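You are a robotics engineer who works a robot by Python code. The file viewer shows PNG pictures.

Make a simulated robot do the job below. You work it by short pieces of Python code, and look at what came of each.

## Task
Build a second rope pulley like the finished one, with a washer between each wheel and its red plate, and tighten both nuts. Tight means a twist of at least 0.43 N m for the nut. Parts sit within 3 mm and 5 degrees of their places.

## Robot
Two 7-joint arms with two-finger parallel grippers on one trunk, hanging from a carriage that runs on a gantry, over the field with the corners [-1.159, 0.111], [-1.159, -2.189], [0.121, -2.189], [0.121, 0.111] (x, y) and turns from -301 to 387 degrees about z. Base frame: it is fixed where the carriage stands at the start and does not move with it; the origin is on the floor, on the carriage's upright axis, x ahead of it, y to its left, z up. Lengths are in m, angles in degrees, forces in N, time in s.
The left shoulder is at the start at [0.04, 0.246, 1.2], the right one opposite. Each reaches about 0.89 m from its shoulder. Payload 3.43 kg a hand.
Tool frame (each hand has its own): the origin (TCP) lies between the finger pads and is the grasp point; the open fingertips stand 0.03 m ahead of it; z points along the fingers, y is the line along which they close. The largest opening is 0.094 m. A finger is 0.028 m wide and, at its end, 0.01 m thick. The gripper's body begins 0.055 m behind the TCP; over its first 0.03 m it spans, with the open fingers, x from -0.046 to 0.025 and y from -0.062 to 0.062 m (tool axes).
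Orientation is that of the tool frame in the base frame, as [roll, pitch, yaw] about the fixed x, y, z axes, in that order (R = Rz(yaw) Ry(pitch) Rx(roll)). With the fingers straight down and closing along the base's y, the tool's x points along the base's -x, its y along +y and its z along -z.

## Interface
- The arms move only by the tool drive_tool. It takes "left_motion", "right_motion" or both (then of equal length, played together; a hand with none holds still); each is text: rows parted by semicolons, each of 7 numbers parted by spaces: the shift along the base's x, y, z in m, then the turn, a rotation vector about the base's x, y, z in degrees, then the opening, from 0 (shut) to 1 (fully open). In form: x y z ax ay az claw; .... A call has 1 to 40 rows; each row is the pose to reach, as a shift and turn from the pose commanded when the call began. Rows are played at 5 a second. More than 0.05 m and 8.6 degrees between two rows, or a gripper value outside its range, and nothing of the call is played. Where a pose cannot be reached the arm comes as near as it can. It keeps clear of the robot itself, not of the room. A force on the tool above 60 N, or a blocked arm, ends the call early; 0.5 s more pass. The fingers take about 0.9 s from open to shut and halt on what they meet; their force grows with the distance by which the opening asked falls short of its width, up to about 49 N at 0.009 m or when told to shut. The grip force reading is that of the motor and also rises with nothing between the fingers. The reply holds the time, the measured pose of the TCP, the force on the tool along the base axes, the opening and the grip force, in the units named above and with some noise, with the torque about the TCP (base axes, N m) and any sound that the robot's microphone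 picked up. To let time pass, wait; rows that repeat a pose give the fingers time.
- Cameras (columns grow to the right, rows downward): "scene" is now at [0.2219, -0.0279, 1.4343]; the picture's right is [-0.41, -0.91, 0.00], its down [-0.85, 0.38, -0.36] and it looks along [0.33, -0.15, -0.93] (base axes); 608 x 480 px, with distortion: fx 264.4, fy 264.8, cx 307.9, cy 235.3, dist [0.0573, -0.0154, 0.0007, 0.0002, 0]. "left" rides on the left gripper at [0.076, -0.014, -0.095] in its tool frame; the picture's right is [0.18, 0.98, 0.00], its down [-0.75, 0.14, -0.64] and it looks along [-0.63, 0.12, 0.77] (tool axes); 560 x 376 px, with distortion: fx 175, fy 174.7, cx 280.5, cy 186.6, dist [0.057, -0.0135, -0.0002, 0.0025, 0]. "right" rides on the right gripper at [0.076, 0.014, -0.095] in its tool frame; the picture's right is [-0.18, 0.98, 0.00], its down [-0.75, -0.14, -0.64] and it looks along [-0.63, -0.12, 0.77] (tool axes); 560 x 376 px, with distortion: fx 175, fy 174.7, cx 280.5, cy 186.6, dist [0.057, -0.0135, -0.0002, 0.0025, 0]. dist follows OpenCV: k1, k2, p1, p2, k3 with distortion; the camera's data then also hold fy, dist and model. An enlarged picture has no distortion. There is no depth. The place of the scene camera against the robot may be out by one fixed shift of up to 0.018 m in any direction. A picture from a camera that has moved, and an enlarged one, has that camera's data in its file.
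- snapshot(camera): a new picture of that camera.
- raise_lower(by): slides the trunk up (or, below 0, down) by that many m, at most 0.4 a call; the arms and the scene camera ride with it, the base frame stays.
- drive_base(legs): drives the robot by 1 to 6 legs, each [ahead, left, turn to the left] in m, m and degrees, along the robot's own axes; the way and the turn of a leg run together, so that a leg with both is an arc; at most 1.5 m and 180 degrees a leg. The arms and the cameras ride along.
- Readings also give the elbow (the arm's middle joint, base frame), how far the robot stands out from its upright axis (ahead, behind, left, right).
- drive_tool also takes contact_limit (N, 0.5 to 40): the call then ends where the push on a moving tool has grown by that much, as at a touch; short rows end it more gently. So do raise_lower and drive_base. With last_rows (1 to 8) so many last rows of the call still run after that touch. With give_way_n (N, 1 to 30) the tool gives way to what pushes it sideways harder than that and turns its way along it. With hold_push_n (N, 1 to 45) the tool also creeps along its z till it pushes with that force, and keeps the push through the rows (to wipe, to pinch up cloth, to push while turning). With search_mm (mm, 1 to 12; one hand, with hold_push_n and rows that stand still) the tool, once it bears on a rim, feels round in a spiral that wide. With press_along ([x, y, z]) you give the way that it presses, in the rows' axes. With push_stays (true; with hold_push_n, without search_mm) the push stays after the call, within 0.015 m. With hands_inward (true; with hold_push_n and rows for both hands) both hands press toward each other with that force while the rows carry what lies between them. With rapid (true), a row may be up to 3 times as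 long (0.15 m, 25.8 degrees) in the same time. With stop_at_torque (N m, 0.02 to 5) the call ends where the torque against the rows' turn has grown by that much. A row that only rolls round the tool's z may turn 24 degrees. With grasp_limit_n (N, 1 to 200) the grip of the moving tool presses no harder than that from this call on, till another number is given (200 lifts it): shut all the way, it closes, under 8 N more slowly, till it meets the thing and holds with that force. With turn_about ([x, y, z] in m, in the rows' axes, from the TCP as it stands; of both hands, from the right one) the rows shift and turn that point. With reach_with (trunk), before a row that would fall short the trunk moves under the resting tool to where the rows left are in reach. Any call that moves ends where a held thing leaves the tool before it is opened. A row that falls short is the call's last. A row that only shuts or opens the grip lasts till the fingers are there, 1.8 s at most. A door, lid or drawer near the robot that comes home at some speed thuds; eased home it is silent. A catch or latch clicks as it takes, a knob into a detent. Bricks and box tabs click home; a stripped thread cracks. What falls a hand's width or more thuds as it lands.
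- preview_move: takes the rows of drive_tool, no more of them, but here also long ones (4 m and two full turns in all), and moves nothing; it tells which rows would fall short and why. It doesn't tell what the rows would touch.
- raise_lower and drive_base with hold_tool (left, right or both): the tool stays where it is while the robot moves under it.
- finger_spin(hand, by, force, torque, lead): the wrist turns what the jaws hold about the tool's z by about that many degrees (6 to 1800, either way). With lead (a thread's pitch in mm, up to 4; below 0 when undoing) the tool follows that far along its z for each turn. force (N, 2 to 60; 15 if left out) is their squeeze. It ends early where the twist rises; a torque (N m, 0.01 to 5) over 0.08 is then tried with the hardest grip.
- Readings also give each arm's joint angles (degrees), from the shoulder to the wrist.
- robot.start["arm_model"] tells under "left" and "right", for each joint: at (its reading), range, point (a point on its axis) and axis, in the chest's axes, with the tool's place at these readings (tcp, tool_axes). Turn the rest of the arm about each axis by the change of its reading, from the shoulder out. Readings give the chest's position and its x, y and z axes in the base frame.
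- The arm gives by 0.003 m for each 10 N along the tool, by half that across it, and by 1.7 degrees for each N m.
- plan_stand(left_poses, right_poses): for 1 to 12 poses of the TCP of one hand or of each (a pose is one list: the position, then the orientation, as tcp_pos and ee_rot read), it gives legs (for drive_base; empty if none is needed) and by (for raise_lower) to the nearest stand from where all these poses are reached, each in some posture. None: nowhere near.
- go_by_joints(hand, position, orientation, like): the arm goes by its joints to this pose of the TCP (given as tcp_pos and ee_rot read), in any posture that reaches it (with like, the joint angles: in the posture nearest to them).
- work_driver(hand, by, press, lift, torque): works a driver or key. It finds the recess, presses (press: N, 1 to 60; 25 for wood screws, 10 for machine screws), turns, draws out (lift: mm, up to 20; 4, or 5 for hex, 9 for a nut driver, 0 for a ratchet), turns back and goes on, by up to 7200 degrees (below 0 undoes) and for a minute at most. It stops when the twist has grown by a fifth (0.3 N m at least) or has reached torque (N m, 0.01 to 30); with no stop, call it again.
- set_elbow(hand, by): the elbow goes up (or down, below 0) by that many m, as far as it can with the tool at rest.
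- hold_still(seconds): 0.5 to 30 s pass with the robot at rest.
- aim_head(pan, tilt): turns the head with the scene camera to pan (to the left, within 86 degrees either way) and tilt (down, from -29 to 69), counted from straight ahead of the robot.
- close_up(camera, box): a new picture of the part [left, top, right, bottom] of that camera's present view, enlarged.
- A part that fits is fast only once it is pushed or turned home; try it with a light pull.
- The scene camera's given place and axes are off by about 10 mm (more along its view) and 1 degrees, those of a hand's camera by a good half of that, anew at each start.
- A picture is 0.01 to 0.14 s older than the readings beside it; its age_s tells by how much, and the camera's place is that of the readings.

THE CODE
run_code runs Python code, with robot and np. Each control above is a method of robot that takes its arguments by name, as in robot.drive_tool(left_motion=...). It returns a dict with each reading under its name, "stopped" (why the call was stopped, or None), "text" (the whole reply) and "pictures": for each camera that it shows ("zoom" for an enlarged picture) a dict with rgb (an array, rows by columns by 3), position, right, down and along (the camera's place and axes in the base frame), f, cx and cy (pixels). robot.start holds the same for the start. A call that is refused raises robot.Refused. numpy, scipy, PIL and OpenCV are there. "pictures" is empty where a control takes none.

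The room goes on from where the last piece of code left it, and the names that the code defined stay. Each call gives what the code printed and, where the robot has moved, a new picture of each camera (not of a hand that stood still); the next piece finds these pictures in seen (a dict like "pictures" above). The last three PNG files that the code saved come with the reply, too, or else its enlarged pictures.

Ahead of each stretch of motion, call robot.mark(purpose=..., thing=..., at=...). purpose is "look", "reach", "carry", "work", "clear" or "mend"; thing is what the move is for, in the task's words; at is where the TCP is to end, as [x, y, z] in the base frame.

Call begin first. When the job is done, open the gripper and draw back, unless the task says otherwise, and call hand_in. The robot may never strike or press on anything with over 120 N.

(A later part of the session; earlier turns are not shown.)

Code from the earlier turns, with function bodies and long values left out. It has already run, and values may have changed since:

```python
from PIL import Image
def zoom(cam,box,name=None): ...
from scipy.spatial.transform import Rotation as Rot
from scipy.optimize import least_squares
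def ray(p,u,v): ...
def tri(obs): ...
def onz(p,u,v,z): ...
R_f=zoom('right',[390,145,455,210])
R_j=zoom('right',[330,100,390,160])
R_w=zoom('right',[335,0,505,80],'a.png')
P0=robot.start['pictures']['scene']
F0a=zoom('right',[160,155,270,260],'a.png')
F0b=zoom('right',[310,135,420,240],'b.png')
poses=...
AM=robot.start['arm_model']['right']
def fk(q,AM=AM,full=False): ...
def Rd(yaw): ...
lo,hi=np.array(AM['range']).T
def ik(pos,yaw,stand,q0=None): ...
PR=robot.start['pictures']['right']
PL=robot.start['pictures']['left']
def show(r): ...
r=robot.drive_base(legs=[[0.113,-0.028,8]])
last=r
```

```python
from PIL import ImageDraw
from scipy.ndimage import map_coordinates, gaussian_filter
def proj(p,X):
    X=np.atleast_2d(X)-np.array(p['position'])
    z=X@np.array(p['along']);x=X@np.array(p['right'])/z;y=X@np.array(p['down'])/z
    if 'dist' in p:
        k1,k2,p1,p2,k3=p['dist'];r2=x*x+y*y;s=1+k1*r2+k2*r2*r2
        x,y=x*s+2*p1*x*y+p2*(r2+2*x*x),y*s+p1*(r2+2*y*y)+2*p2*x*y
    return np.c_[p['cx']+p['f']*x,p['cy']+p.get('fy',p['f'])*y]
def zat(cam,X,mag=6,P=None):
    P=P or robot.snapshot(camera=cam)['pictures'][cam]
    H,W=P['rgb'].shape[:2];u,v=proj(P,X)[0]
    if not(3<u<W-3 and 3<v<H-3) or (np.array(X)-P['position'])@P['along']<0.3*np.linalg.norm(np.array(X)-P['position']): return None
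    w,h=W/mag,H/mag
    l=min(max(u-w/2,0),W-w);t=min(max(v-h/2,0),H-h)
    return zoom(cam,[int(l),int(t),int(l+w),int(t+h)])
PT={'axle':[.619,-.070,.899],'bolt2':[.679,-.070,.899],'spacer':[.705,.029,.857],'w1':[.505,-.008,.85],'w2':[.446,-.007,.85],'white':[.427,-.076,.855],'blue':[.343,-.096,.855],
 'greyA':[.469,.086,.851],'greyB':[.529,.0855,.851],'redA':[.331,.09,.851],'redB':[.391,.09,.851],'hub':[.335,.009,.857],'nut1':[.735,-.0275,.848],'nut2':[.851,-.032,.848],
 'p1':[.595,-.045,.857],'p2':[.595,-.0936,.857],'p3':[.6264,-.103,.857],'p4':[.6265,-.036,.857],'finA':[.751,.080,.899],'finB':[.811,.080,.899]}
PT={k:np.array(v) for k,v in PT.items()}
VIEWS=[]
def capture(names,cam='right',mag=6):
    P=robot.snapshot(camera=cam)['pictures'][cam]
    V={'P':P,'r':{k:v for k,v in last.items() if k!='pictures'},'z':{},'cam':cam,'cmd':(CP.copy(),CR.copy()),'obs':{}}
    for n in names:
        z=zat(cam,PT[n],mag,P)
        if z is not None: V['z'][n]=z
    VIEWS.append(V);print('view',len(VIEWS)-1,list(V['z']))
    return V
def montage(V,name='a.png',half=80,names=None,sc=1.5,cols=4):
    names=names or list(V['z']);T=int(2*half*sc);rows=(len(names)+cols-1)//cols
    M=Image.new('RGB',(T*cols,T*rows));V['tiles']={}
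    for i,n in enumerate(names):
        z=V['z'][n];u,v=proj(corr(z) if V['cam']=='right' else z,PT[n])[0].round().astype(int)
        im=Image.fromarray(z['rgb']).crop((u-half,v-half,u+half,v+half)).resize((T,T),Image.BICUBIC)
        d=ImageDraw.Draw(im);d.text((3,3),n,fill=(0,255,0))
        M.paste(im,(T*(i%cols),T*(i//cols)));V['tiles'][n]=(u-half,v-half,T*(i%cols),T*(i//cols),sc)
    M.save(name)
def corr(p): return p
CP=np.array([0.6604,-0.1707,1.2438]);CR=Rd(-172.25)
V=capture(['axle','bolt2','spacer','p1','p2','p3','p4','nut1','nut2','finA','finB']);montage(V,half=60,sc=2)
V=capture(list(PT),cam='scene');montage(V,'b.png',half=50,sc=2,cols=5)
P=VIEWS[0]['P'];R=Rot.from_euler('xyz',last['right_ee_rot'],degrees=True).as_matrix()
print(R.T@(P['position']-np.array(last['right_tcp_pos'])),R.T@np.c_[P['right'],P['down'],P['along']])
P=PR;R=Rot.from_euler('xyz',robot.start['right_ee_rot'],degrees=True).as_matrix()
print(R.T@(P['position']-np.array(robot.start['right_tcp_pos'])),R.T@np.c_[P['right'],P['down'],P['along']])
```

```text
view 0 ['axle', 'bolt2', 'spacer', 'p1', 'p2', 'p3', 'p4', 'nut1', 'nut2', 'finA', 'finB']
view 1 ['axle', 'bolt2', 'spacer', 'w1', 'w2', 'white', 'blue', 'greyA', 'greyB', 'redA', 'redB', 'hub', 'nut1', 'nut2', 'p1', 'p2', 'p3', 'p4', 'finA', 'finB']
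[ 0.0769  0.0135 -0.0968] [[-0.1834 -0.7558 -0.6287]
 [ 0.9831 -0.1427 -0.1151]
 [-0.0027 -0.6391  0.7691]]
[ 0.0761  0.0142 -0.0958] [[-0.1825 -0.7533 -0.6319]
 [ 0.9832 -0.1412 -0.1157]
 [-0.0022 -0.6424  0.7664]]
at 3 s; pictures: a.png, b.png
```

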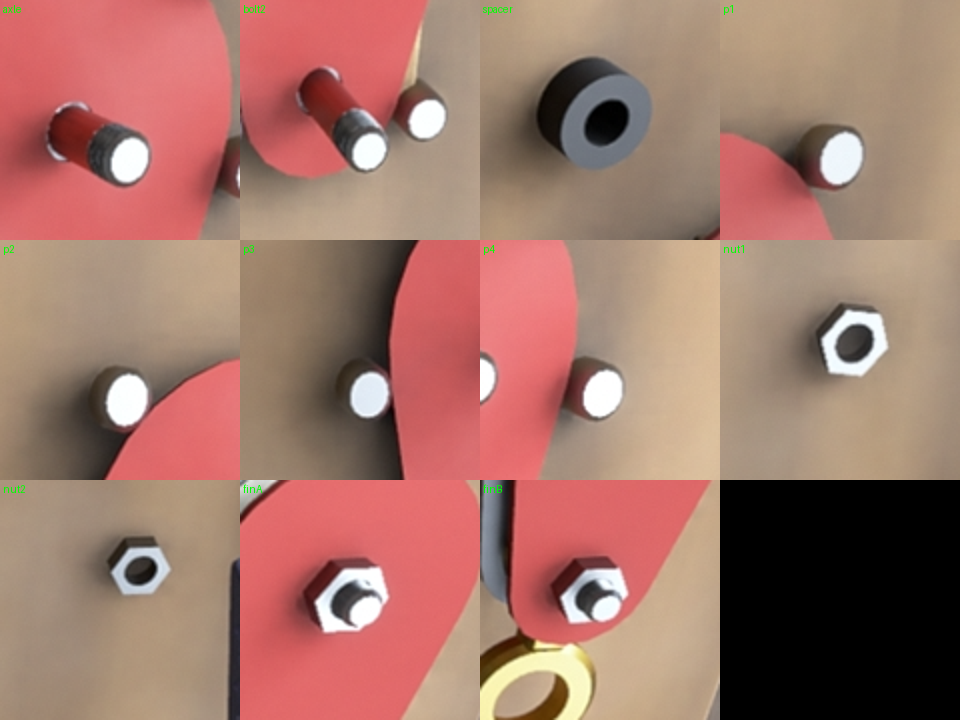

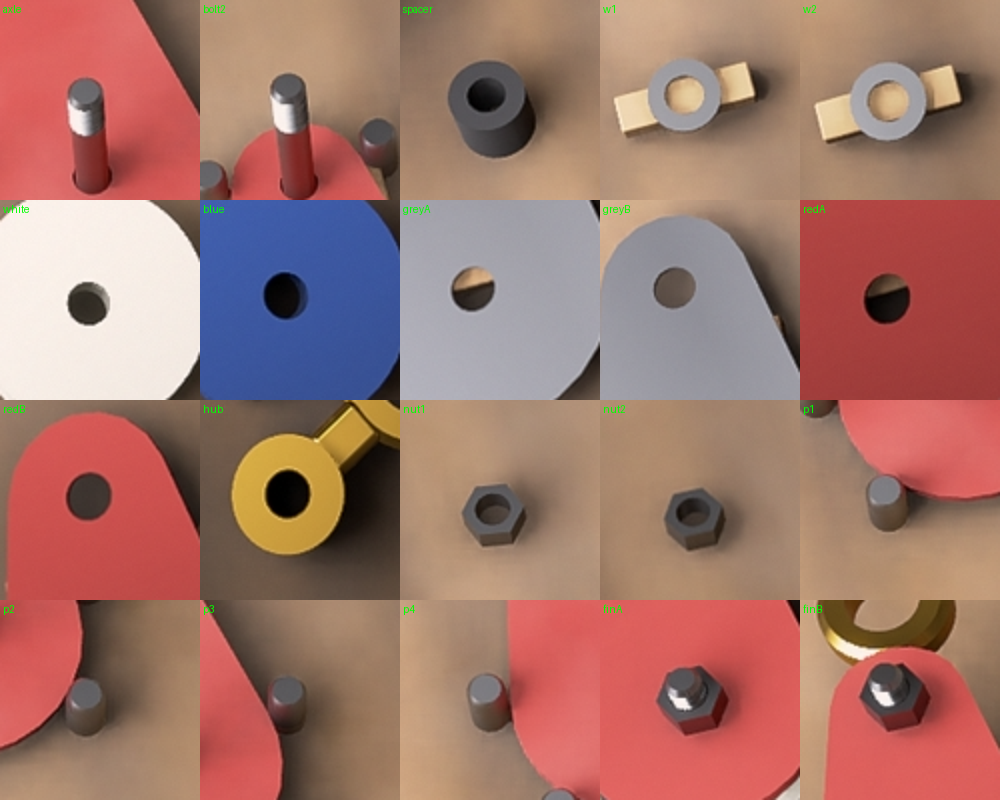

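```python
def setobs(V,d):
    for n,(a,b) in d.items():
        u0,v0,x0,y0,sc=V['tiles'][n]
        V['obs'][n]=(u0+(a-x0+.5)/sc-.5,v0+(b-y0+.5)/sc-.5)
setobs(VIEWS[0],dict(axle=(129,159),bolt2=(369,151),spacer=(606,122),p1=(841,157),p2=(126,400),p3=(369,395),p4=(602,393),nut1=(854,343),nut2=(141,570),finA=(364,610),finB=(606,607)))
setobs(VIEWS[1],dict(axle=(85,91),bolt2=(287,86),spacer=(485,94),w1=(683,94),w2=(888,101),white=(88,303),blue=(285,296),greyA=(473,288),greyB=(674,287),redA=(887,298),redB=(88,496),hub=(287,493),nut1=(492,508),nut2=(692,511),p1=(885,490),p2=(86,693),p3=(287,691),p4=(486,688),finA=(683,678),finB=(887,674)))
def fmt(rows): return '; '.join(' '.join(f'{x:.5f}' for x in r) for r in rows)
OP=1.0
def plan(wps,yaw=None,op=None,v=0.04,w=7.5,R1=None,nmin=2,blend=0.03,turn=(0,1),opwin=(0,1)):
    pts=[CP.copy()]+[np.array(p,float) for p in wps]
    path=[pts[0]]
    for i in range(1,len(pts)-1):
        a,b,c=pts[i-1],pts[i],pts[i+1];la,lc=np.linalg.norm(b-a),np.linalg.norm(c-b)
        s=min(blend,la*.5,lc*.5);p0=b+(a-b)/la*s;p2=b+(c-b)/lc*s
        for t in np.linspace(0,1,12): path.append((1-t)**2*p0+2*t*(1-t)*b+t*t*p2)
    path.append(pts[-1]);path=np.array(path)
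    s=np.r_[0,np.cumsum(np.linalg.norm(np.diff(path,axis=0),axis=1)+1e-9)]
    R1=R1 if R1 is not None else (Rd(yaw) if yaw is not None else CR)
    rv=Rot.from_matrix(R1@CR.T).as_rotvec(degrees=True)
    o1=OP if op is None else op
    for n in range(nmin,41):
        t=np.arange(0,n+1)/n;u=0.35*t+0.65*(1-np.cos(np.pi*t))/2
        P=np.c_[[np.interp(u*s[-1],s,path[:,k]) for k in range(3)]].T-CP
        ur=np.clip((u-turn[0])/(turn[1]-turn[0]),0,1);uo=np.clip((u-opwin[0])/(opwin[1]-opwin[0]),0,1)
        if np.linalg.norm(np.diff(P,axis=0),axis=1).max()<=v and np.diff(ur).max()*np.linalg.norm(rv)<=w: break
    rows=np.c_[P,np.outer(ur,rv),OP+(o1-OP)*uo][1:]
    return rows,pts[-1],R1,o1
def go(wps,yaw=None,op=None,kw={},**k):
    global CP,CR,OP,last
    rows,p1,R1,o1=plan(wps,yaw,op,**k)
    t=robot.preview_move(right_motion=fmt(rows))['text']
    if 'every row' not in t: raise Exception(t)
    last=robot.drive_tool(right_motion=fmt(rows),**kw);show(last)
    CP,CR,OP=p1,R1,o1
    if last['stopped']: CP=np.array(last['right_tcp_pos'])
    return last
def op_of(w): return w/0.0942
CAMT=np.array([.076,.014,-.0953])
def camcheck():
    P=last['pictures']['right'] if 'right' in last['pictures'] else robot.snapshot(camera='right')['pictures']['right']
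    R=Rot.from_euler('xyz',last['right_ee_rot'],degrees=True).as_matrix()
    print('cmd',CP,'cam in cmd',CR.T@(P['position']-CP),CR.T@P['along'],'cam in meas',R.T@(P['position']-np.array(last['right_tcp_pos'])),R.T@P['along'])
camcheck()
robot.mark(purpose='reach',thing='washer',at=[0.505,-0.008,0.873])
go([[0.555,-0.06,1.02]],yaw=-125,op=op_of(.06));camcheck()
V=capture(list(PT));montage(V,'a.png',half=70,sc=1.5,cols=5)
V['fa']=zoom('right',[200,145,293,207]);V['fb']=zoom('right',[270,135,363,197])
go([[0.505,-0.008,0.925]],yaw=-90,op=op_of(.03));camcheck()
V=capture(list(PT));montage(V,'b.png',half=100,sc=1.2,cols=4)
V['fa']=zoom('right',[235,140,328,202],'c.png')
```

```text
cmd [ 0.6604 -0.1707  1.2438] cam in cmd [ 0.0771  0.0137 -0.096 ] [-0.63   -0.117   0.7678] cam in meas [ 0.0769  0.0135 -0.0968] [-0.6287 -0.1151  0.7691]
{'clock': 5.7, 'stopped': None, 'tcp_pos': [0.5517, -0.0597, 1.0191], 'ee_rot': [179.9, -0.2, -125.0], 'ft_force': [1.0, 0.9, -0.7], 'ft_torque': [0.01, -0.02, -0.01], 'gripper_width': 0.06, 'finger_force': 0.1, 'joint angles': [117.4, 18.9, -126.8, 113.1, -55.5, 13.9, 132.8]}
   right joints allow a turn about the tool's z of : [40.0, -310.0]
cmd [ 0.555 -0.06   1.02 ] cam in cmd [ 0.0768  0.0163 -0.0957] [-0.6284 -0.1183  0.7688] cam in meas [ 0.0755  0.0136 -0.0963] [-0.6311 -0.1197  0.7664]
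view 2 ['axle', 'bolt2', 'spacer', 'w1', 'w2', 'greyA', 'greyB', 'redA', 'redB', 'nut1', 'nut2', 'p1', 'p2', 'p3', 'p4', 'finA', 'finB']
{'clock': 7.9, 'stopped': None, 'tcp_pos': [0.5031, -0.0094, 0.9252], 'ee_rot': [179.8, -0.1, -89.8], 'ft_force': [0.2, -0.1, 0.0], 'ft_torque': [0.02, 0.01, 0.02], 'gripper_width': 0.029, 'finger_force': 0.0, 'joint angles': [107.3, 5.6, -131.2, 109.8, -47.7, 4.4, 107.0]}
   right joints allow a turn about the tool's z of : [70.0, -280.0]
cmd [ 0.505 -0.008  0.925] cam in cmd [ 0.0774  0.016  -0.0948] [-0.6294 -0.1123  0.7688] cam in meas [ 0.0761  0.0147 -0.0944] [-0.6303 -0.1172  0.7673]
view 3 ['axle', 'bolt2', 'spacer', 'w1', 'w2', 'white', 'greyA', 'greyB', 'redA', 'redB', 'hub', 'nut1', 'p1', 'p2', 'p3', 'p4', 'finA', 'finB']
at 8 s; pictures: scene, right, a.png, b.png, c.png
```

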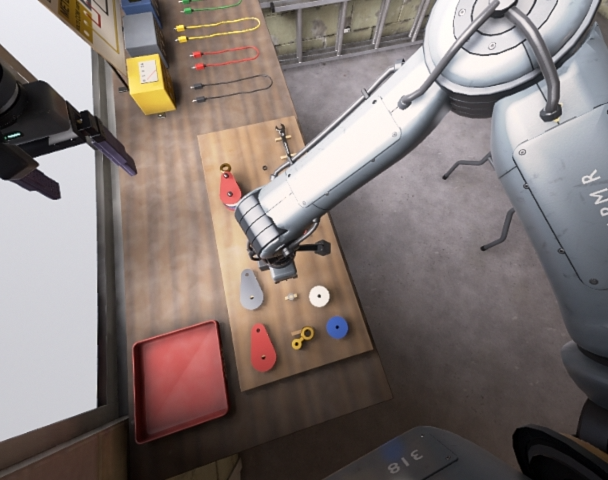

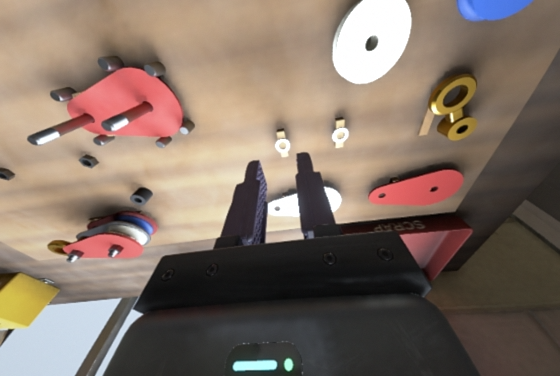

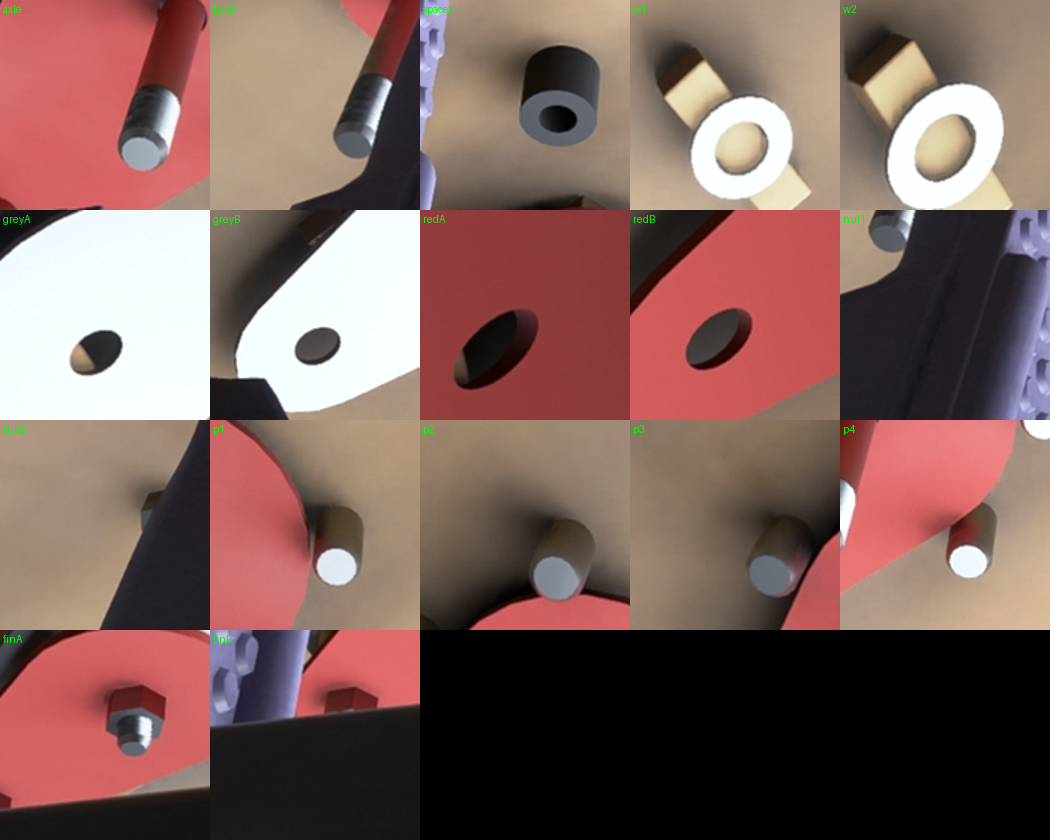

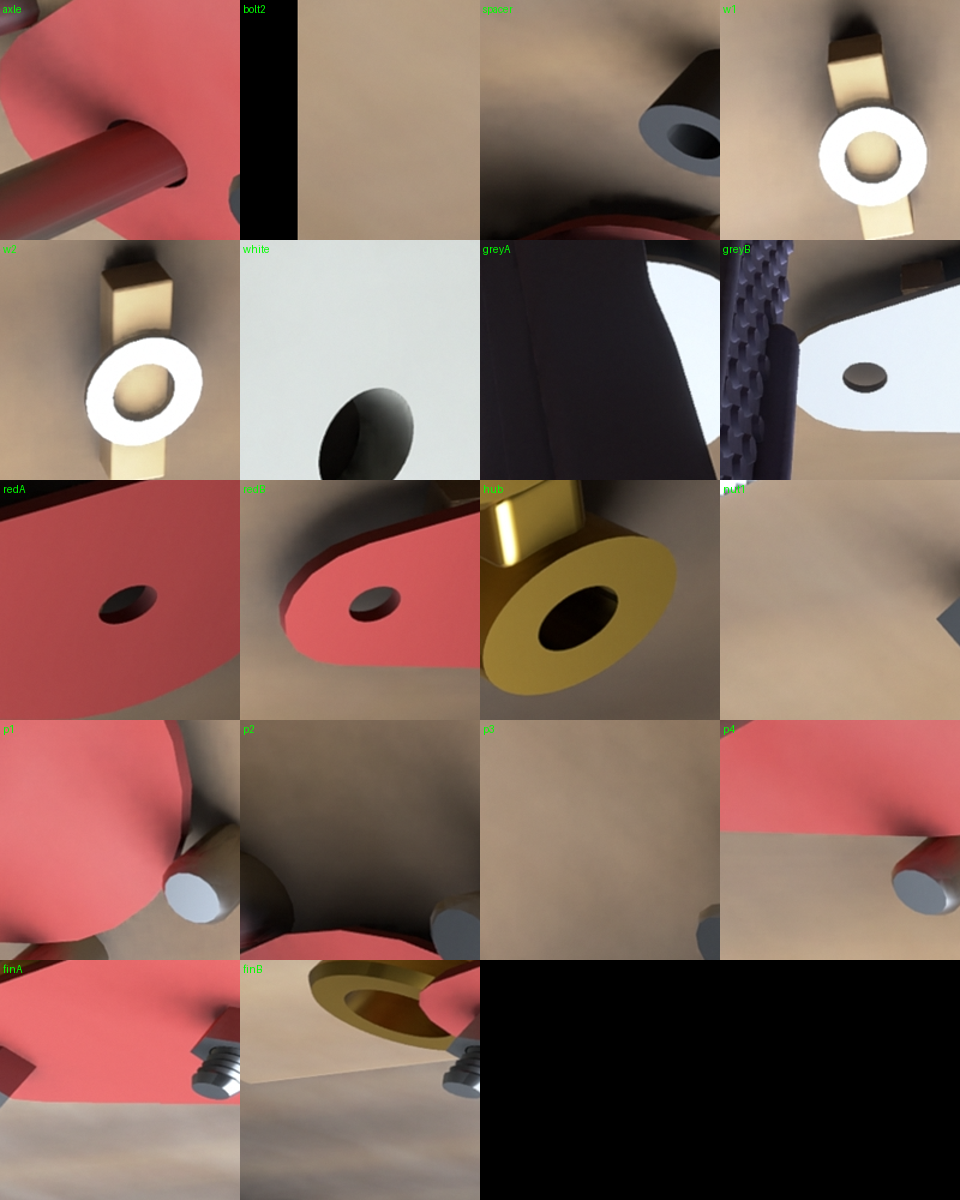

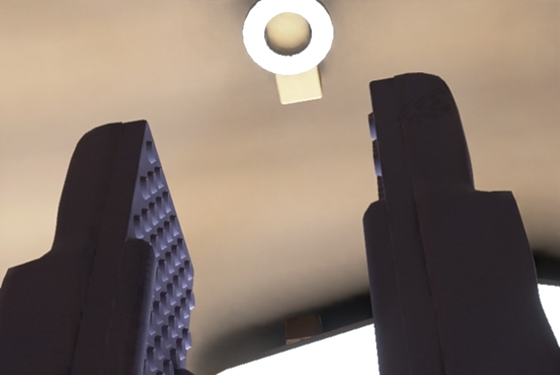

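```python
setobs(VIEWS[2],dict(axle=(142,153),bolt2=(353,143),spacer=(557,118),w1=(741.5,147.5),w2=(945,146),greyA=(96,352.5),greyB=(317.5,346),redA=(496,349),redB=(718.5,338),p1=(336.5,566.5),p2=(555,578),p3=(769,575.5),p4=(968,561),finA=(133,747)))
setobs(VIEWS[3],dict(spacer=(693,141),w1=(872.5,156.5),w2=(144,391),white=(366,438),greyB=(864.5,377),redA=(127.5,604),redB=(374.5,603.5),hub=(578,618),p1=(191.5,897),p4=(920,891)))
# start view
V0={'P':PR,'cam':'right','z':dict(axle=R_j,spacer=R_j,p1=R_j,p2=R_j,p3=R_j,p4=R_j,finA=R_f,finB=R_f,w1=R_w,w2=R_w,greyA=R_w,greyB=R_w,white=R_w),
 'obs':dict(axle=(316,225),spacer=(516,327),p1=(352,92),p2=(205,119),p3=(175,211),p4=(368,176),finA=(309,174),finB=(265,279),w1=(223,218),w2=(253,60),greyA=(459,80),greyB=(405,234),white=(103,44))}
VIEWS.append(V0)
FING=[(F0a,(301,41),1,-1,.0942),(F0a,(342,125),-1,-1,.0942),(F0b,(190,41),1,1,.0942),(F0b,(189,148),-1,1,.0942),
 (VIEWS[3]['fa'],(146,121),1,-1,.029),(VIEWS[3]['fa'],(194,270),-1,-1,.029),(VIEWS[3]['fa'],(370,82),1,1,.029)]
A0=np.array([[-0.1835,-0.7540,-0.6307],[0.9830,-0.1410,-0.1178],[0,-0.6415,0.7671]]);u_,_,vt_=np.linalg.svd(A0);A0=u_@vt_
CAL=np.zeros(6);SCAL=np.zeros(6)
def adj(p,c):
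    A=np.c_[p['right'],p['down'],p['along']];q=dict(p)
    q['position']=np.array(p['position'])+A@c[:3];B=A@Rot.from_rotvec(c[3:6]).as_matrix()
    q['right'],q['down'],q['along']=B.T;return q
def corr(p): return adj(p,CAL)
def toolcam(p,c=None):
    q=dict(p);q['position']=CAMT;q['right'],q['down'],q['along']=A0.T;return adj(q,CAL if c is None else c)
def BA(verbose=True):
    global CAL,SCAL
    Vs=[V for V in VIEWS if V['obs']]
    names=[n for n in PT if any(n in V['obs'] for V in Vs)];ix={n:i for i,n in enumerate(names)}
    X0=np.array([PT[n] for n in names]);nv=len(Vs)
    def f(x,rep=False):
        c=x[:6];sc=x[6:12];hw=x[12];dv=x[14:14+6*nv].reshape(-1,6);X=x[14+6*nv:].reshape(-1,3);res=[]
        for V,d in zip(Vs,dv):
            Pq=adj(V['P'],(c if V['cam']=='right' else sc)+d);e=[]
            for n,uv in V['obs'].items():
                z=V['z'][n];D=X[ix[n]]-Pq['position'];zz=D@Pq['along']
                ee=np.array([D@Pq['right']/zz-(uv[0]-z['cx'])/z['f'],D@Pq['down']/zz-(uv[1]-z['cy'])/z['f']])*(zz/np.linalg.norm(D))/(0.0008 if V['cam']=='right' else .0005)
                e.append(ee)
            res+=e;res.append(d/np.r_[[.0006]*3,[.002]*3])
            if rep: print(V['cam'],(d[:3]*1000).round(1),np.degrees(d[3:]).round(2),{n:round(float(np.linalg.norm(a)),1) for n,a in zip(V['obs'],e) if np.linalg.norm(a)>1.5});V['d']=d
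        e=[]
        for z,uv,sx,sy,w in FING:
            e.append((proj(toolcam(z,c),[sx*hw,sy*(w/2+x[13]),.03])[0]-uv)/z['f']/.002)
        if rep: print('fing',np.round(e,1).tolist(),hw,x[13])
        res+=e;res+=[c/np.r_[[.005]*3,[.01]*3],sc/np.r_[[.012]*3,[.018]*3],[x[13]/.001],((X-X0)/.03).ravel()]
        return np.concatenate(res)
    x0=np.r_[CAL,SCAL,.013,0,np.zeros(6*nv),X0.ravel()]
    s=least_squares(f,x0,x_scale=.001,loss='soft_l1',f_scale=2,max_nfev=25);f(s.x,True)
    CAL=s.x[:6];SCAL=s.x[6:12];print('CAL',CAL[:3]*1000,np.degrees(CAL[3:]),'S',SCAL[:3]*1000,np.degrees(SCAL[3:]))
    for n,X in zip(names,s.x[14+6*nv:].reshape(-1,3)):
        PT[n]=X
        if verbose: print(n,X)
BA()
VIEWS[3]['obs']={}
V=capture(list(PT));montage(V,'b.png',half=100,sc=1.2,cols=5)
```

```text
right [0.1 0.1 0.3] [-0.07  0.   -0.03] {}
scene [-0. -0.  0.] [-0.01  0.01 -0.01] {}
right [ 0.1 -0.8 -0.2] [ 0.1   0.06 -0.02] {}
right [-0.3  0.8  0.1] [-0.02 -0.06  0.01] {}
right [-0.3 -0.  -0.1] [-0.02 -0.02  0.04] {}
fing [[-0.1, -1.2], [0.1, 0.8], [0.7, 0.8], [-0.5, -4.2], [0.4, -0.6], [-0.2, 1.4], [-0.2, 0.6]] 0.013691603250898465 0.000698094497949899
CAL [ 0.1044 -7.2254 -4.7926] [ 0.043  -0.0154 -0.0145] S [-4.4286 -5.2062  6.5909] [-0.9191  0.4987 -1.1921]
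axle [ 0.6165 -0.0669  0.8944]
bolt2 [ 0.6768 -0.0667  0.8941]
spacer [0.6983 0.0325 0.8514]
w1 [ 0.5008 -0.0073  0.8451]
w2 [ 0.4406 -0.0078  0.8456]
white [ 0.4229 -0.0773  0.85  ]
blue [ 0.3407 -0.0977  0.8552]
greyA [0.4654 0.0874 0.846 ]
greyB [0.5255 0.0879 0.8457]
redA [0.3251 0.0871 0.8467]
redB [0.3851 0.0875 0.8464]
hub [0.3314 0.006  0.8516]
nut1 [ 0.7247 -0.0235  0.8422]
nut2 [ 0.8366 -0.026   0.8425]
p1 [ 0.592  -0.0428  0.8517]
p2 [ 0.5923 -0.0915  0.8519]
p3 [ 0.6241 -0.1005  0.8521]
p4 [ 0.6237 -0.0335  0.8515]
finA [0.7459 0.0837 0.8943]
finB [0.8059 0.0838 0.8941]
view 5 ['axle', 'bolt2', 'spacer', 'w1', 'w2', 'white', 'greyA', 'greyB', 'redA', 'redB', 'hub', 'nut1', 'p1', 'p2', 'p3', 'p4', 'finA', 'finB']
at 8 s; pictures: b.png
```

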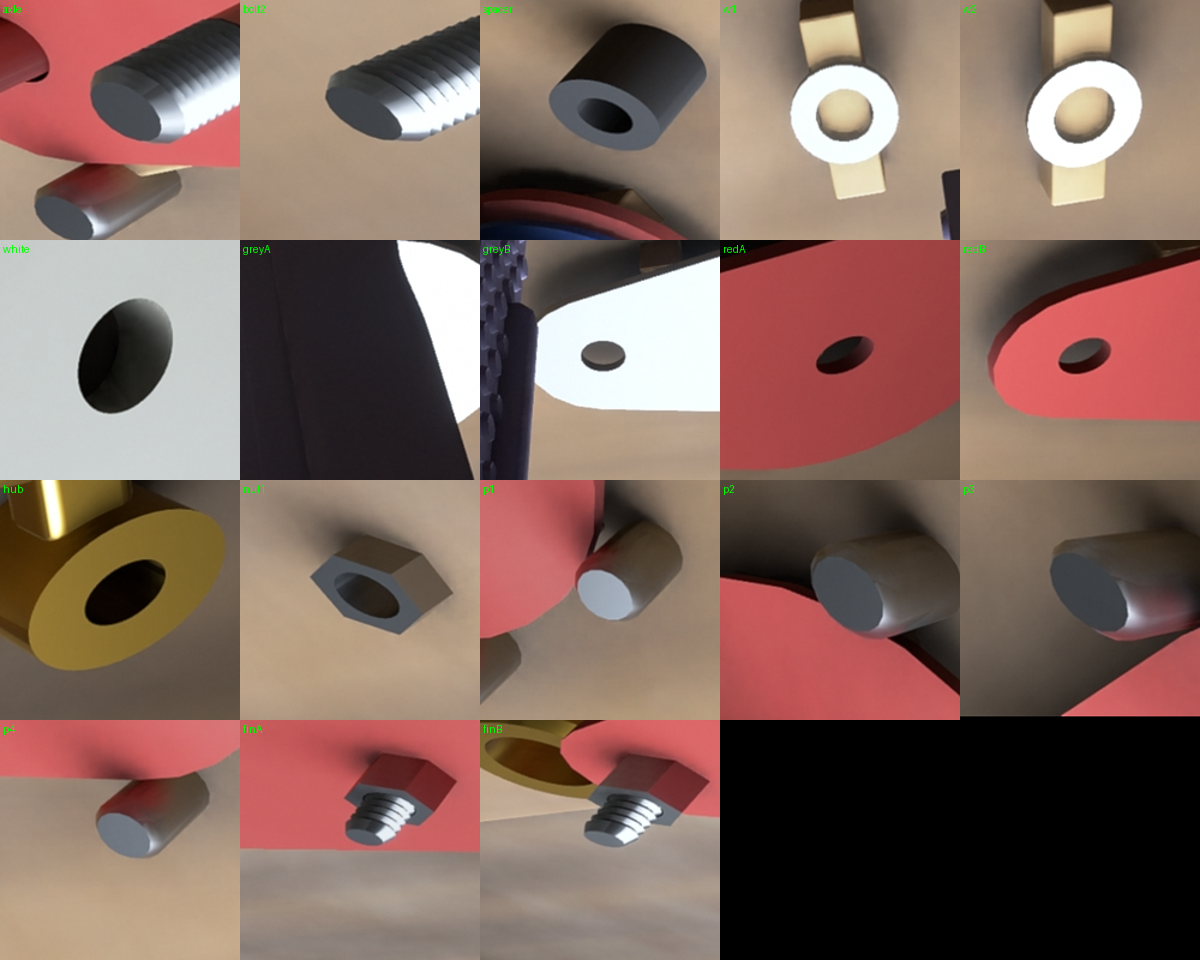

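```python
setobs(VIEWS[5],dict(axle=(125.5,111),bolt2=(364,113.5),spacer=(605,115.5),w1=(844.5,115),w2=(1084.5,115),white=(125,355.5),greyB=(603,355.5),redA=(844.5,355),redB=(1084.5,355),hub=(125,592),nut1=(366.5,595),p1=(605,595),p2=(847,595),p3=(1089,592),p4=(123,835),finA=(364,833),finB=(603.5,835)))
FING.pop(3)
BA()
def cv(V,p): return adj(p,(CAL if V['cam']=='right' else SCAL)+V.get('d',0))
def circ(c,r,n=60):
    t=np.linspace(0,2*np.pi,n,endpoint=False);return np.array(c)+r*np.c_[np.cos(t),np.sin(t),0*t]
def over(p,curves,name,sc=2):
    im=Image.fromarray(p['rgb']);im=im.resize((int(im.width*sc),int(im.height*sc)),Image.BICUBIC);d=ImageDraw.Draw(im)
    cols=[(0,255,0),(0,255,255),(255,255,0),(255,0,255),(0,0,255)]
    for i,C in enumerate(curves):
        for u,v in (proj(p,C)+.5)*sc-.5: d.ellipse([u-1,v-1,u+1,v+1],fill=cols[i%5])
    if name: im.save(name)
    return im
V=VIEWS[5]
dz=lambda h:np.array([0,0,h])
za=cv(V,zoom('right',[236,112,329,175]));over(za,[circ(PT['w1'],.008),circ(PT['w1'],.0042),circ(PT['w1']-dz(.0016),.008)],'a.png')
zb=cv(V,zoom('right',[20,40,210,167]));over(zb,[circ(PT['axle']-dz(.05),.0045),circ(PT['axle']-dz(.05),.03),circ(PT['p1']-dz(.016),.004),circ(PT['bolt2']-dz(.05),.015)],'b.png')
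zc=cv(V,zoom('right',[320,0,520,150]));over(zc,[circ(PT['white'],.025),circ(PT['white'],.0044),circ(PT['white']-dz(.014),.025),circ(PT['hub'],.011),circ(PT['hub']-dz(.0156),.011)],'c.png')
```

```text
right [-0.1  0.1  0.3] [-0.06 -0.04 -0.04] {}
scene [-0. -0.  0.] [-0.01  0.01 -0.01] {}
right [ 0.1 -0.7 -0.1] [ 0.09  0.07 -0.03] {}
right [-0.2 -0.2 -0.3] [ 0.02 -0.04  0.04] {}
right [-0.5  0.8  0.1] [-0.06 -0.04 -0.03] {}
fing [[0.2, -0.7], [-0.1, -0.1], [0.5, 0.4], [0.4, -0.4], [-0.4, 0.2], [-0.2, 0.5]] 0.013424187402557566 0.000737512455570772
CAL [ 0.2187 -6.8347 -4.8728] [ 0.1015 -0.067   0.1436] S [-3.904  -6.5857  6.0081] [-1.038   0.4453 -1.033 ]
axle [ 0.6165 -0.0669  0.8946]
bolt2 [ 0.6767 -0.0668  0.8945]
spacer [0.6987 0.0327 0.851 ]
w1 [ 0.5008 -0.0068  0.8451]
w2 [ 0.4406 -0.0072  0.8458]
white [ 0.4227 -0.0764  0.8501]
blue [ 0.3404 -0.097   0.8551]
greyA [0.4657 0.0881 0.8461]
greyB [0.5258 0.0885 0.8455]
redA [0.3251 0.0881 0.8469]
redB [0.3852 0.0884 0.8464]
hub [0.3312 0.0068 0.8516]
nut1 [ 0.725  -0.0236  0.8418]
nut2 [ 0.8372 -0.0263  0.8417]
p1 [ 0.5921 -0.0426  0.8517]
p2 [ 0.5923 -0.0913  0.8518]
p3 [ 0.6241 -0.1005  0.8516]
p4 [ 0.6237 -0.0335  0.8519]
finA [0.7468 0.0837 0.8938]
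finB [0.8065 0.0834 0.894 ]
at 8 s; pictures: a.png, b.png, c.png
```

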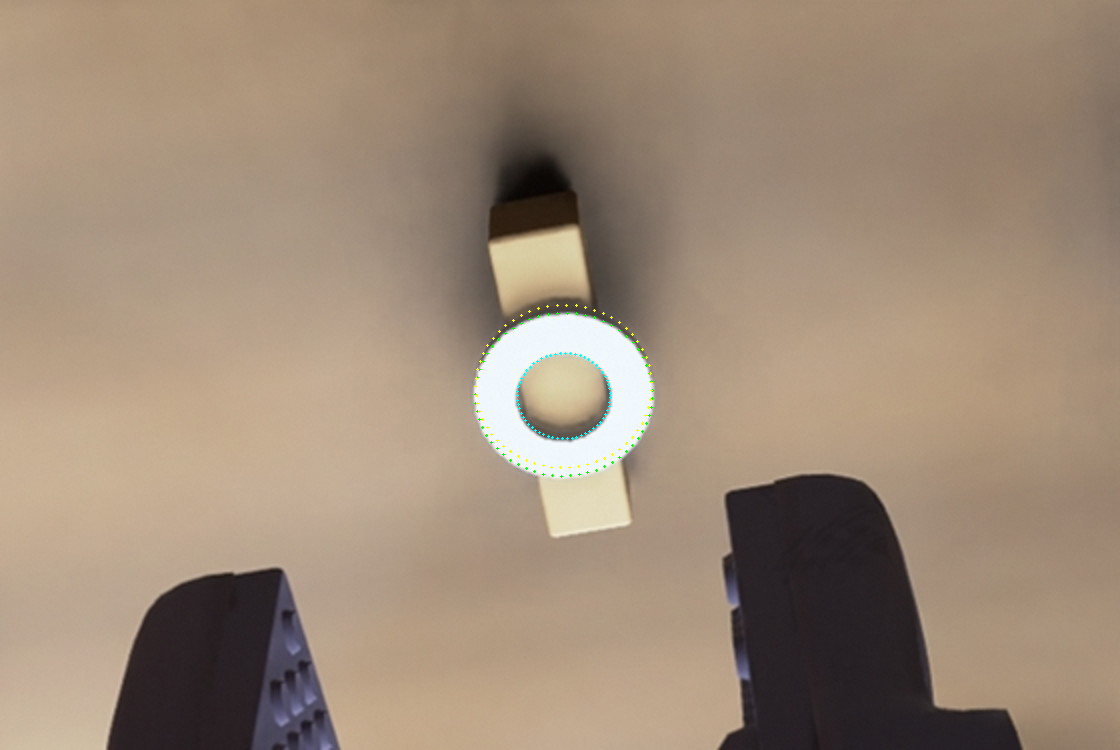

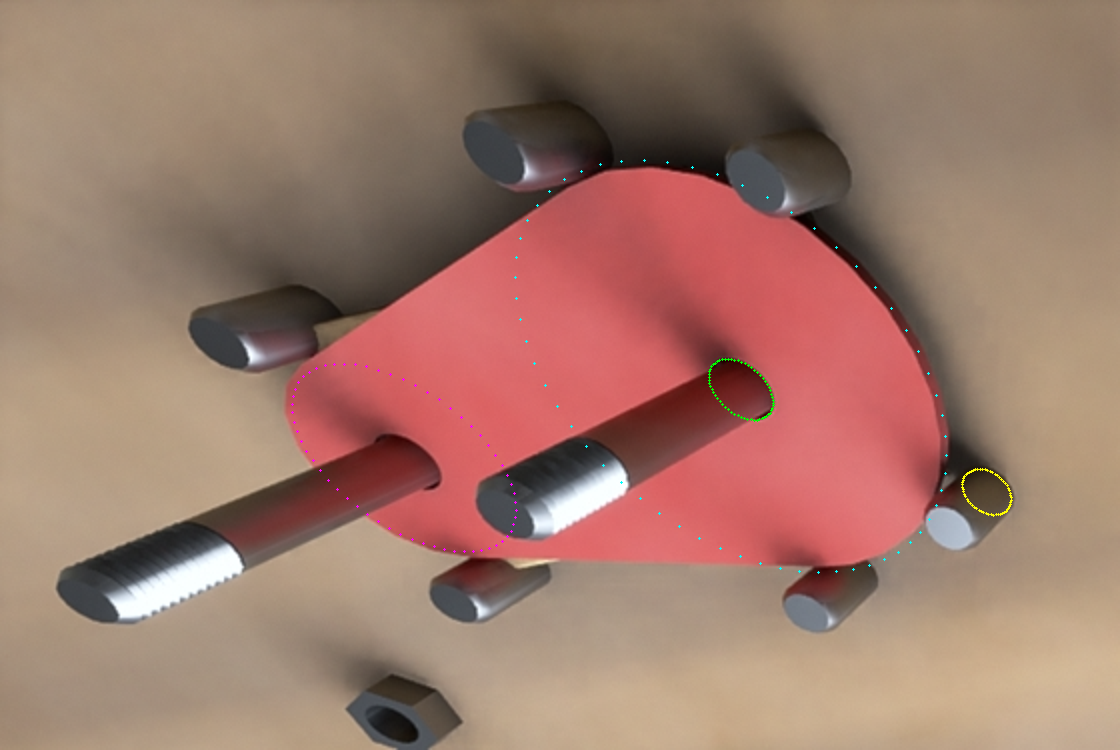

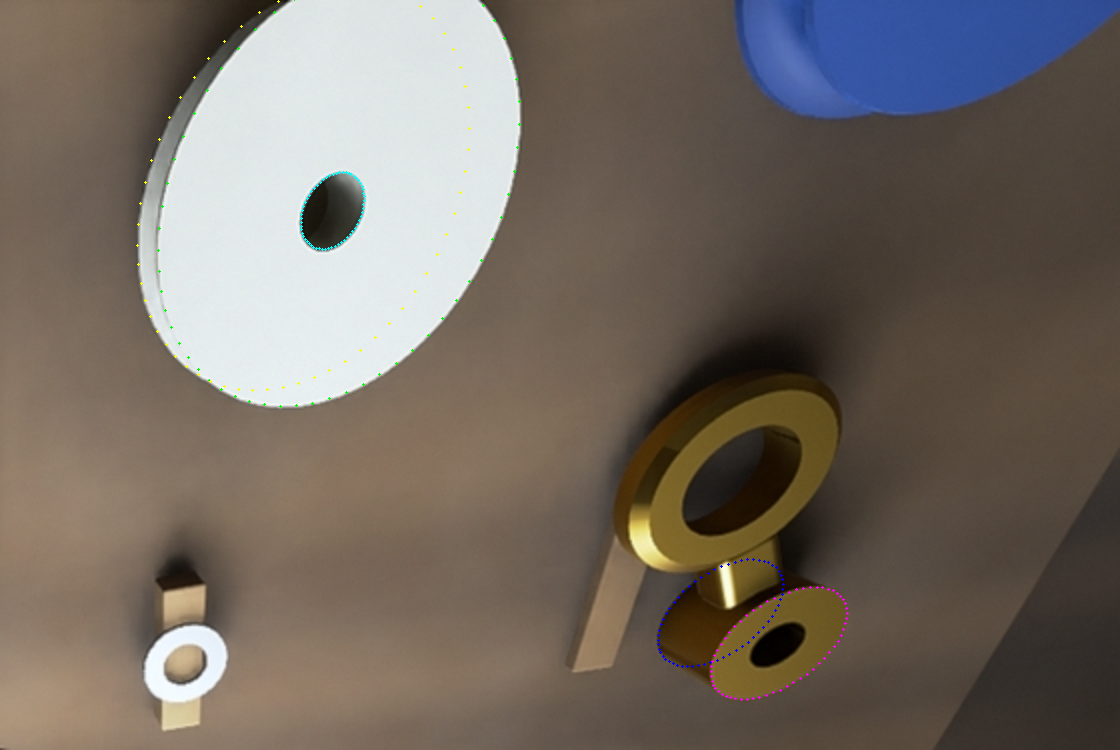

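```python
def tcp_of(Pq):
    Tc=toolcam(Pq);R=np.c_[Pq['right'],Pq['down'],Pq['along']]@np.c_[Tc['right'],Tc['down'],Tc['along']].T
    return Pq['position']-R@Tc['position'],R
def eul(R): return Rot.from_matrix(R).as_euler('xyz',degrees=True).round(2)
from scipy.optimize import minimize
def fitc(p,c0,rs,rng=.002,scale=False,arc=None):
    img=np.stack([gaussian_filter(np.sqrt(p['rgb'][...,k]/255.+.01),1.0) for k in range(3)])
    rs=np.atleast_1d(rs);c0=np.array(c0,float)
    def score(x):
        s=0;k=1+(x[2]*20 if len(x)>2 else 0)
        for r in rs:
            c=c0+[x[0],x[1],0];uv=proj(p,circ(c,r*k,72));t=np.roll(uv,-1,0)-np.roll(uv,1,0);n=np.c_[t[:,1],-t[:,0]];n/=np.linalg.norm(n,axis=1)[:,None]
            a,b=uv+n*1.2,uv-n*1.2
            g=np.stack([map_coordinates(im,a[:,::-1].T,order=1,mode='nearest')-map_coordinates(im,b[:,::-1].T,order=1,mode='nearest') for im in img])
            ok=(uv[:,0]>2)&(uv[:,0]<img.shape[2]-3)&(uv[:,1]>2)&(uv[:,1]<img.shape[1]-3)
            s+=(np.sqrt(np.linalg.norm(g,axis=0))*ok).mean()
        return -s
    g=np.linspace(-rng,rng,int(2*rng/.00022)+1)
    if scale: best=min(((score([a,b,k]),a,b,k) for a in g for b in g for k in(-.001,0,.001)))
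    else: best=min(((score([a,b]),a,b) for a in g for b in g))
    x0=np.array(best[1:]);s=minimize(score,x0,method='Nelder-Mead',options=dict(initial_simplex=np.vstack([x0,x0+.00015*np.eye(len(x0))]),xatol=1e-5,fatol=1e-5))
    k=1+(s.x[2]*20 if scale else 0)
    return c0+[s.x[0],s.x[1],0],rs*k,-s.fun/len(rs)
T,R=tcp_of(cv(VIEWS[5],VIEWS[5]['P']));print(T,eul(R),CP)
CP=CP+np.array([-.002,-.001,0])
PT['blue']=onz(cv(VIEWS[1],VIEWS[1]['z']['blue']),*VIEWS[1]['obs']['blue'],.8498);print(PT['blue'])
go([[.5008,-.0068,.90],[.5008,-.0068,.8716]],op=op_of(.025));camcheck()
def tz(X,mag=6):
    P=robot.snapshot(camera='right')['pictures']['right']
    return toolcam(zat('right',X,mag,toolcam(P)))
z=tz([0,0,.0263]);c,rr,s=fitc(z,[0,0,.0263],[.008,.0043],scale=True);print(c,rr,s)
over(z,[circ(c,rr[0]),circ(c,rr[1])],'a.png',1.5)
```

```text
[ 0.503  -0.0089  0.9248] [179.8   -0.07 -89.82] [ 0.505 -0.008  0.925]
[ 0.3403 -0.0976  0.8498]
{'clock': 8.9, 'stopped': None, 'tcp_pos': [0.5004, -0.0061, 0.8724], 'ee_rot': [179.8, -0.1, -89.8], 'ft_force': [0.2, -0.4, 0.5], 'ft_torque': [0.0, -0.07, 0.01], 'gripper_width': 0.0249, 'finger_force': 0.1, 'joint angles': [94.6, 7.7, -126.9, 103.4, -53.7, -3.2, 100.7]}
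   right joints allow a turn about the tool's z of : [80.0, -280.0]
cmd [ 0.5008 -0.0068  0.8716] cam in cmd [ 0.0757  0.0132 -0.096 ] [-0.6288 -0.1148  0.769 ] cam in meas [ 0.0765  0.0134 -0.095 ] [-0.6297 -0.1197  0.7675]
[ 0.0004 -0.0005  0.0263] [0.0081 0.0043] 0.6187174407128297
at 9 s; pictures: scene, right, a.png
```

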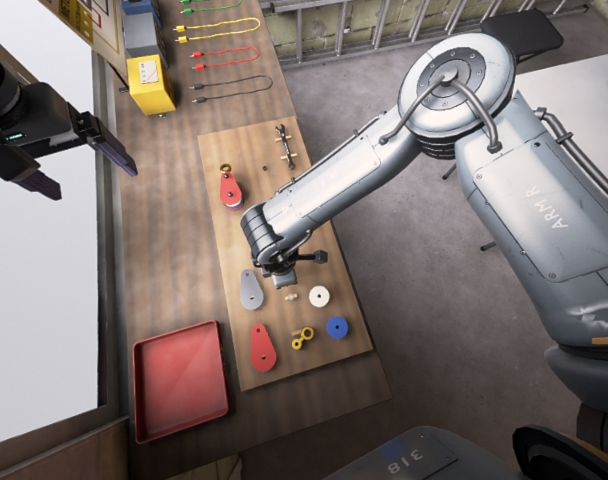

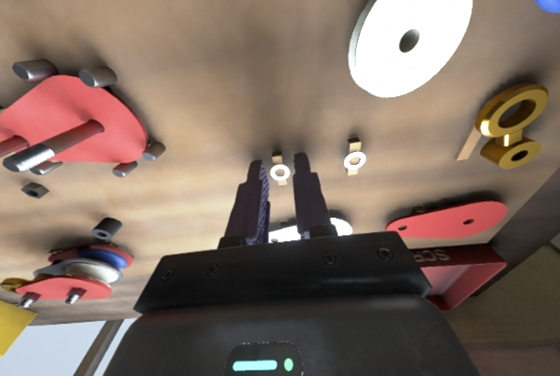

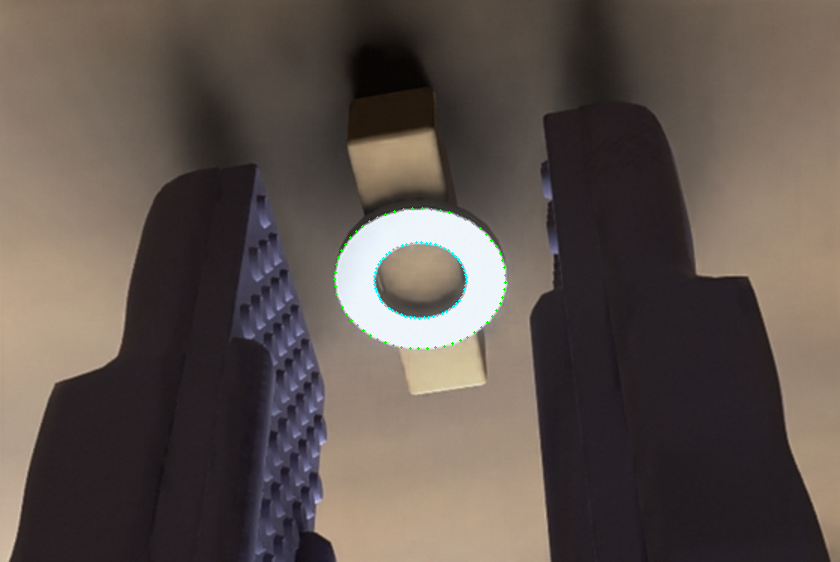

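```python
def grip(n):
    global last,OP
    last=robot.drive_tool(right_motion='0 0 0 0 0 0 0',grasp_limit_n=n);OP=0.;show(last)
RAD=dict(axle=.0028,bolt2=.0028,spacer=[.0044,.0085],w1=[.008,.0043],w2=[.008,.0043],white=.0044,blue=.0044,greyA=.0045,greyB=.0045,redA=.0045,redB=.0045,hub=[.0044,.011],nut1=.004,nut2=.004,p1=.003,p2=.003,p3=.003,p4=.003,finA=.0028,finB=.0028)
def auto(V,names=None,rng=.0013,name='m.png'):
    names=names or list(V['z']);ims=[]
    for n in names:
        z=cv(V,V['z'][n]);c,rr,s=fitc(z,PT[n],RAD[n],rng=rng,scale=True);uv=proj(z,c)[0];V['obs'][n]=tuple(uv)
        print(n,((c-PT[n])*1000).round(1)[:2],(rr*1000).round(2),round(s,2))
        im=over(z,[circ(c,r,24) for r in rr],None,1).crop((int(uv[0])-100,int(uv[1])-100,int(uv[0])+100,int(uv[1])+100));ImageDraw.Draw(im).text((3,3),n,fill=(0,255,0));ims.append(im)
    M=Image.new('RGB',(200*min(5,len(ims)),200*((len(ims)+4)//5)))
    for i,im in enumerate(ims): M.paste(im,(200*(i%5),200*(i//5)))
    M.save(name)
V=capture(['axle','w1','w2','white','hub','p1','p2','p3','p4','spacer','redA','redB']);auto(V)
grip(15)
robot.mark(purpose='carry',thing='washer',at=[.6165,-.0669,.875])
go([[.5008,-.0068,.93],[.6165,-.0669,.95],[.6165,-.0669,.927]]);camcheck()
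z=tz([0,0,.0263]);c,rr,s=fitc(z,[0,0,.0263],[.008,.0043],scale=True);print(c,rr,s)
over(z,[circ(c,rr[0]),circ(c,rr[1])],'a.png',1.5)
V=capture(['bolt2','p1','p2','p3','p4','spacer','nut1','w1','w2','white']);auto(V,name='b.png')
```

```text
view 6 ['w1', 'w2', 'white', 'hub', 'p1', 'p2', 'p3', 'p4', 'spacer', 'redA', 'redB']
w1 [1. 0.] [8.09 4.35] 0.62
w2 [ 0.9 -0.2] [8.04 4.32] 0.57
white [ 0.6 -0.1] [4.56] 0.65
hub [0.7 0.1] [ 4.44 11.1 ] 0.51
p1 [ 1.4 -0.2] [3.5] 0.36
p2 [ 1.3 -0.5] [3.53] 0.42
p3 [ 1.7 -0.5] [3.5] 0.41
p4 [ 1.5 -0.1] [3.49] 0.43
spacer [2.6 0.3] [4.67 9.02] 0.47
redA [ 1.  -0.2] [4.46] 0.58
redB [0.7 0.2] [4.49] 0.59
{'clock': 10.4, 'stopped': None, 'tcp_pos': [0.5003, -0.0064, 0.8722], 'ee_rot': [179.8, -0.1, -89.8], 'ft_force': [0.2, -0.3, 0.8], 'ft_torque': [-0.04, -0.03, 0.01], 'gripper_width': 0.015, 'finger_force': 14.3, 'joint angles': [94.6, 7.7, -126.9, 103.4, -53.7, -3.2, 100.7]}
   left_mean force : [0.06, 0.15, -0.04]
   right_mean force : [0.0, 0.13, -0.03]
   right joints allow a turn about the tool's z of : [80.0, -280.0]
{'clock': 12.4, 'stopped': None, 'tcp_pos': [0.617, -0.0665, 0.9279], 'ee_rot': [179.8, -0.1, -89.8], 'ft_force': [-1.2, 0.3, -0.1], 'ft_torque': [0.02, 0.02, 0.03], 'gripper_width': 0.015, 'finger_force': 13.9, 'joint angles': [102.0, 17.1, -128.0, 94.2, -55.1, 9.2, 83.7]}
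   right joints allow a turn about the tool's z of : [100.0, -260.0]
cmd [ 0.6165 -0.0669  0.927 ] cam in cmd [ 0.0761  0.0124 -0.0963] [-0.6294 -0.1136  0.7688] cam in meas [ 0.0766  0.0135 -0.0952] [-0.6303 -0.1185  0.7673]
[-0.0002 -0.0003  0.0263] [0.008  0.0043] 0.5703020512574317
view 7 ['bolt2', 'p1', 'p2', 'p3', 'p4', 'spacer', 'nut1', 'w1', 'w2', 'white']
bolt2 [1.4 0.1] [3.07] 0.6
p1 [1.  0.1] [3.57] 0.59
p2 [ 0.7 -0.1] [3.57] 0.69
p3 [ 0.8 -0.1] [3.56] 0.72
p4 [1.2 0.1] [3.56] 0.45
spacer [1.3 0.4] [4.71 9.1 ] 0.29
nut1 [1.4 0.1] [4.21] 0.83
w1 [ 1.8 -0.8] [7.99 4.29] 0.14
w2 [0.8 0.1] [8.05 4.32] 0.52
white [0.5 0.1] [4.53] 0.69
at 12 s; pictures: scene, right, m.png, a.png, b.png
```

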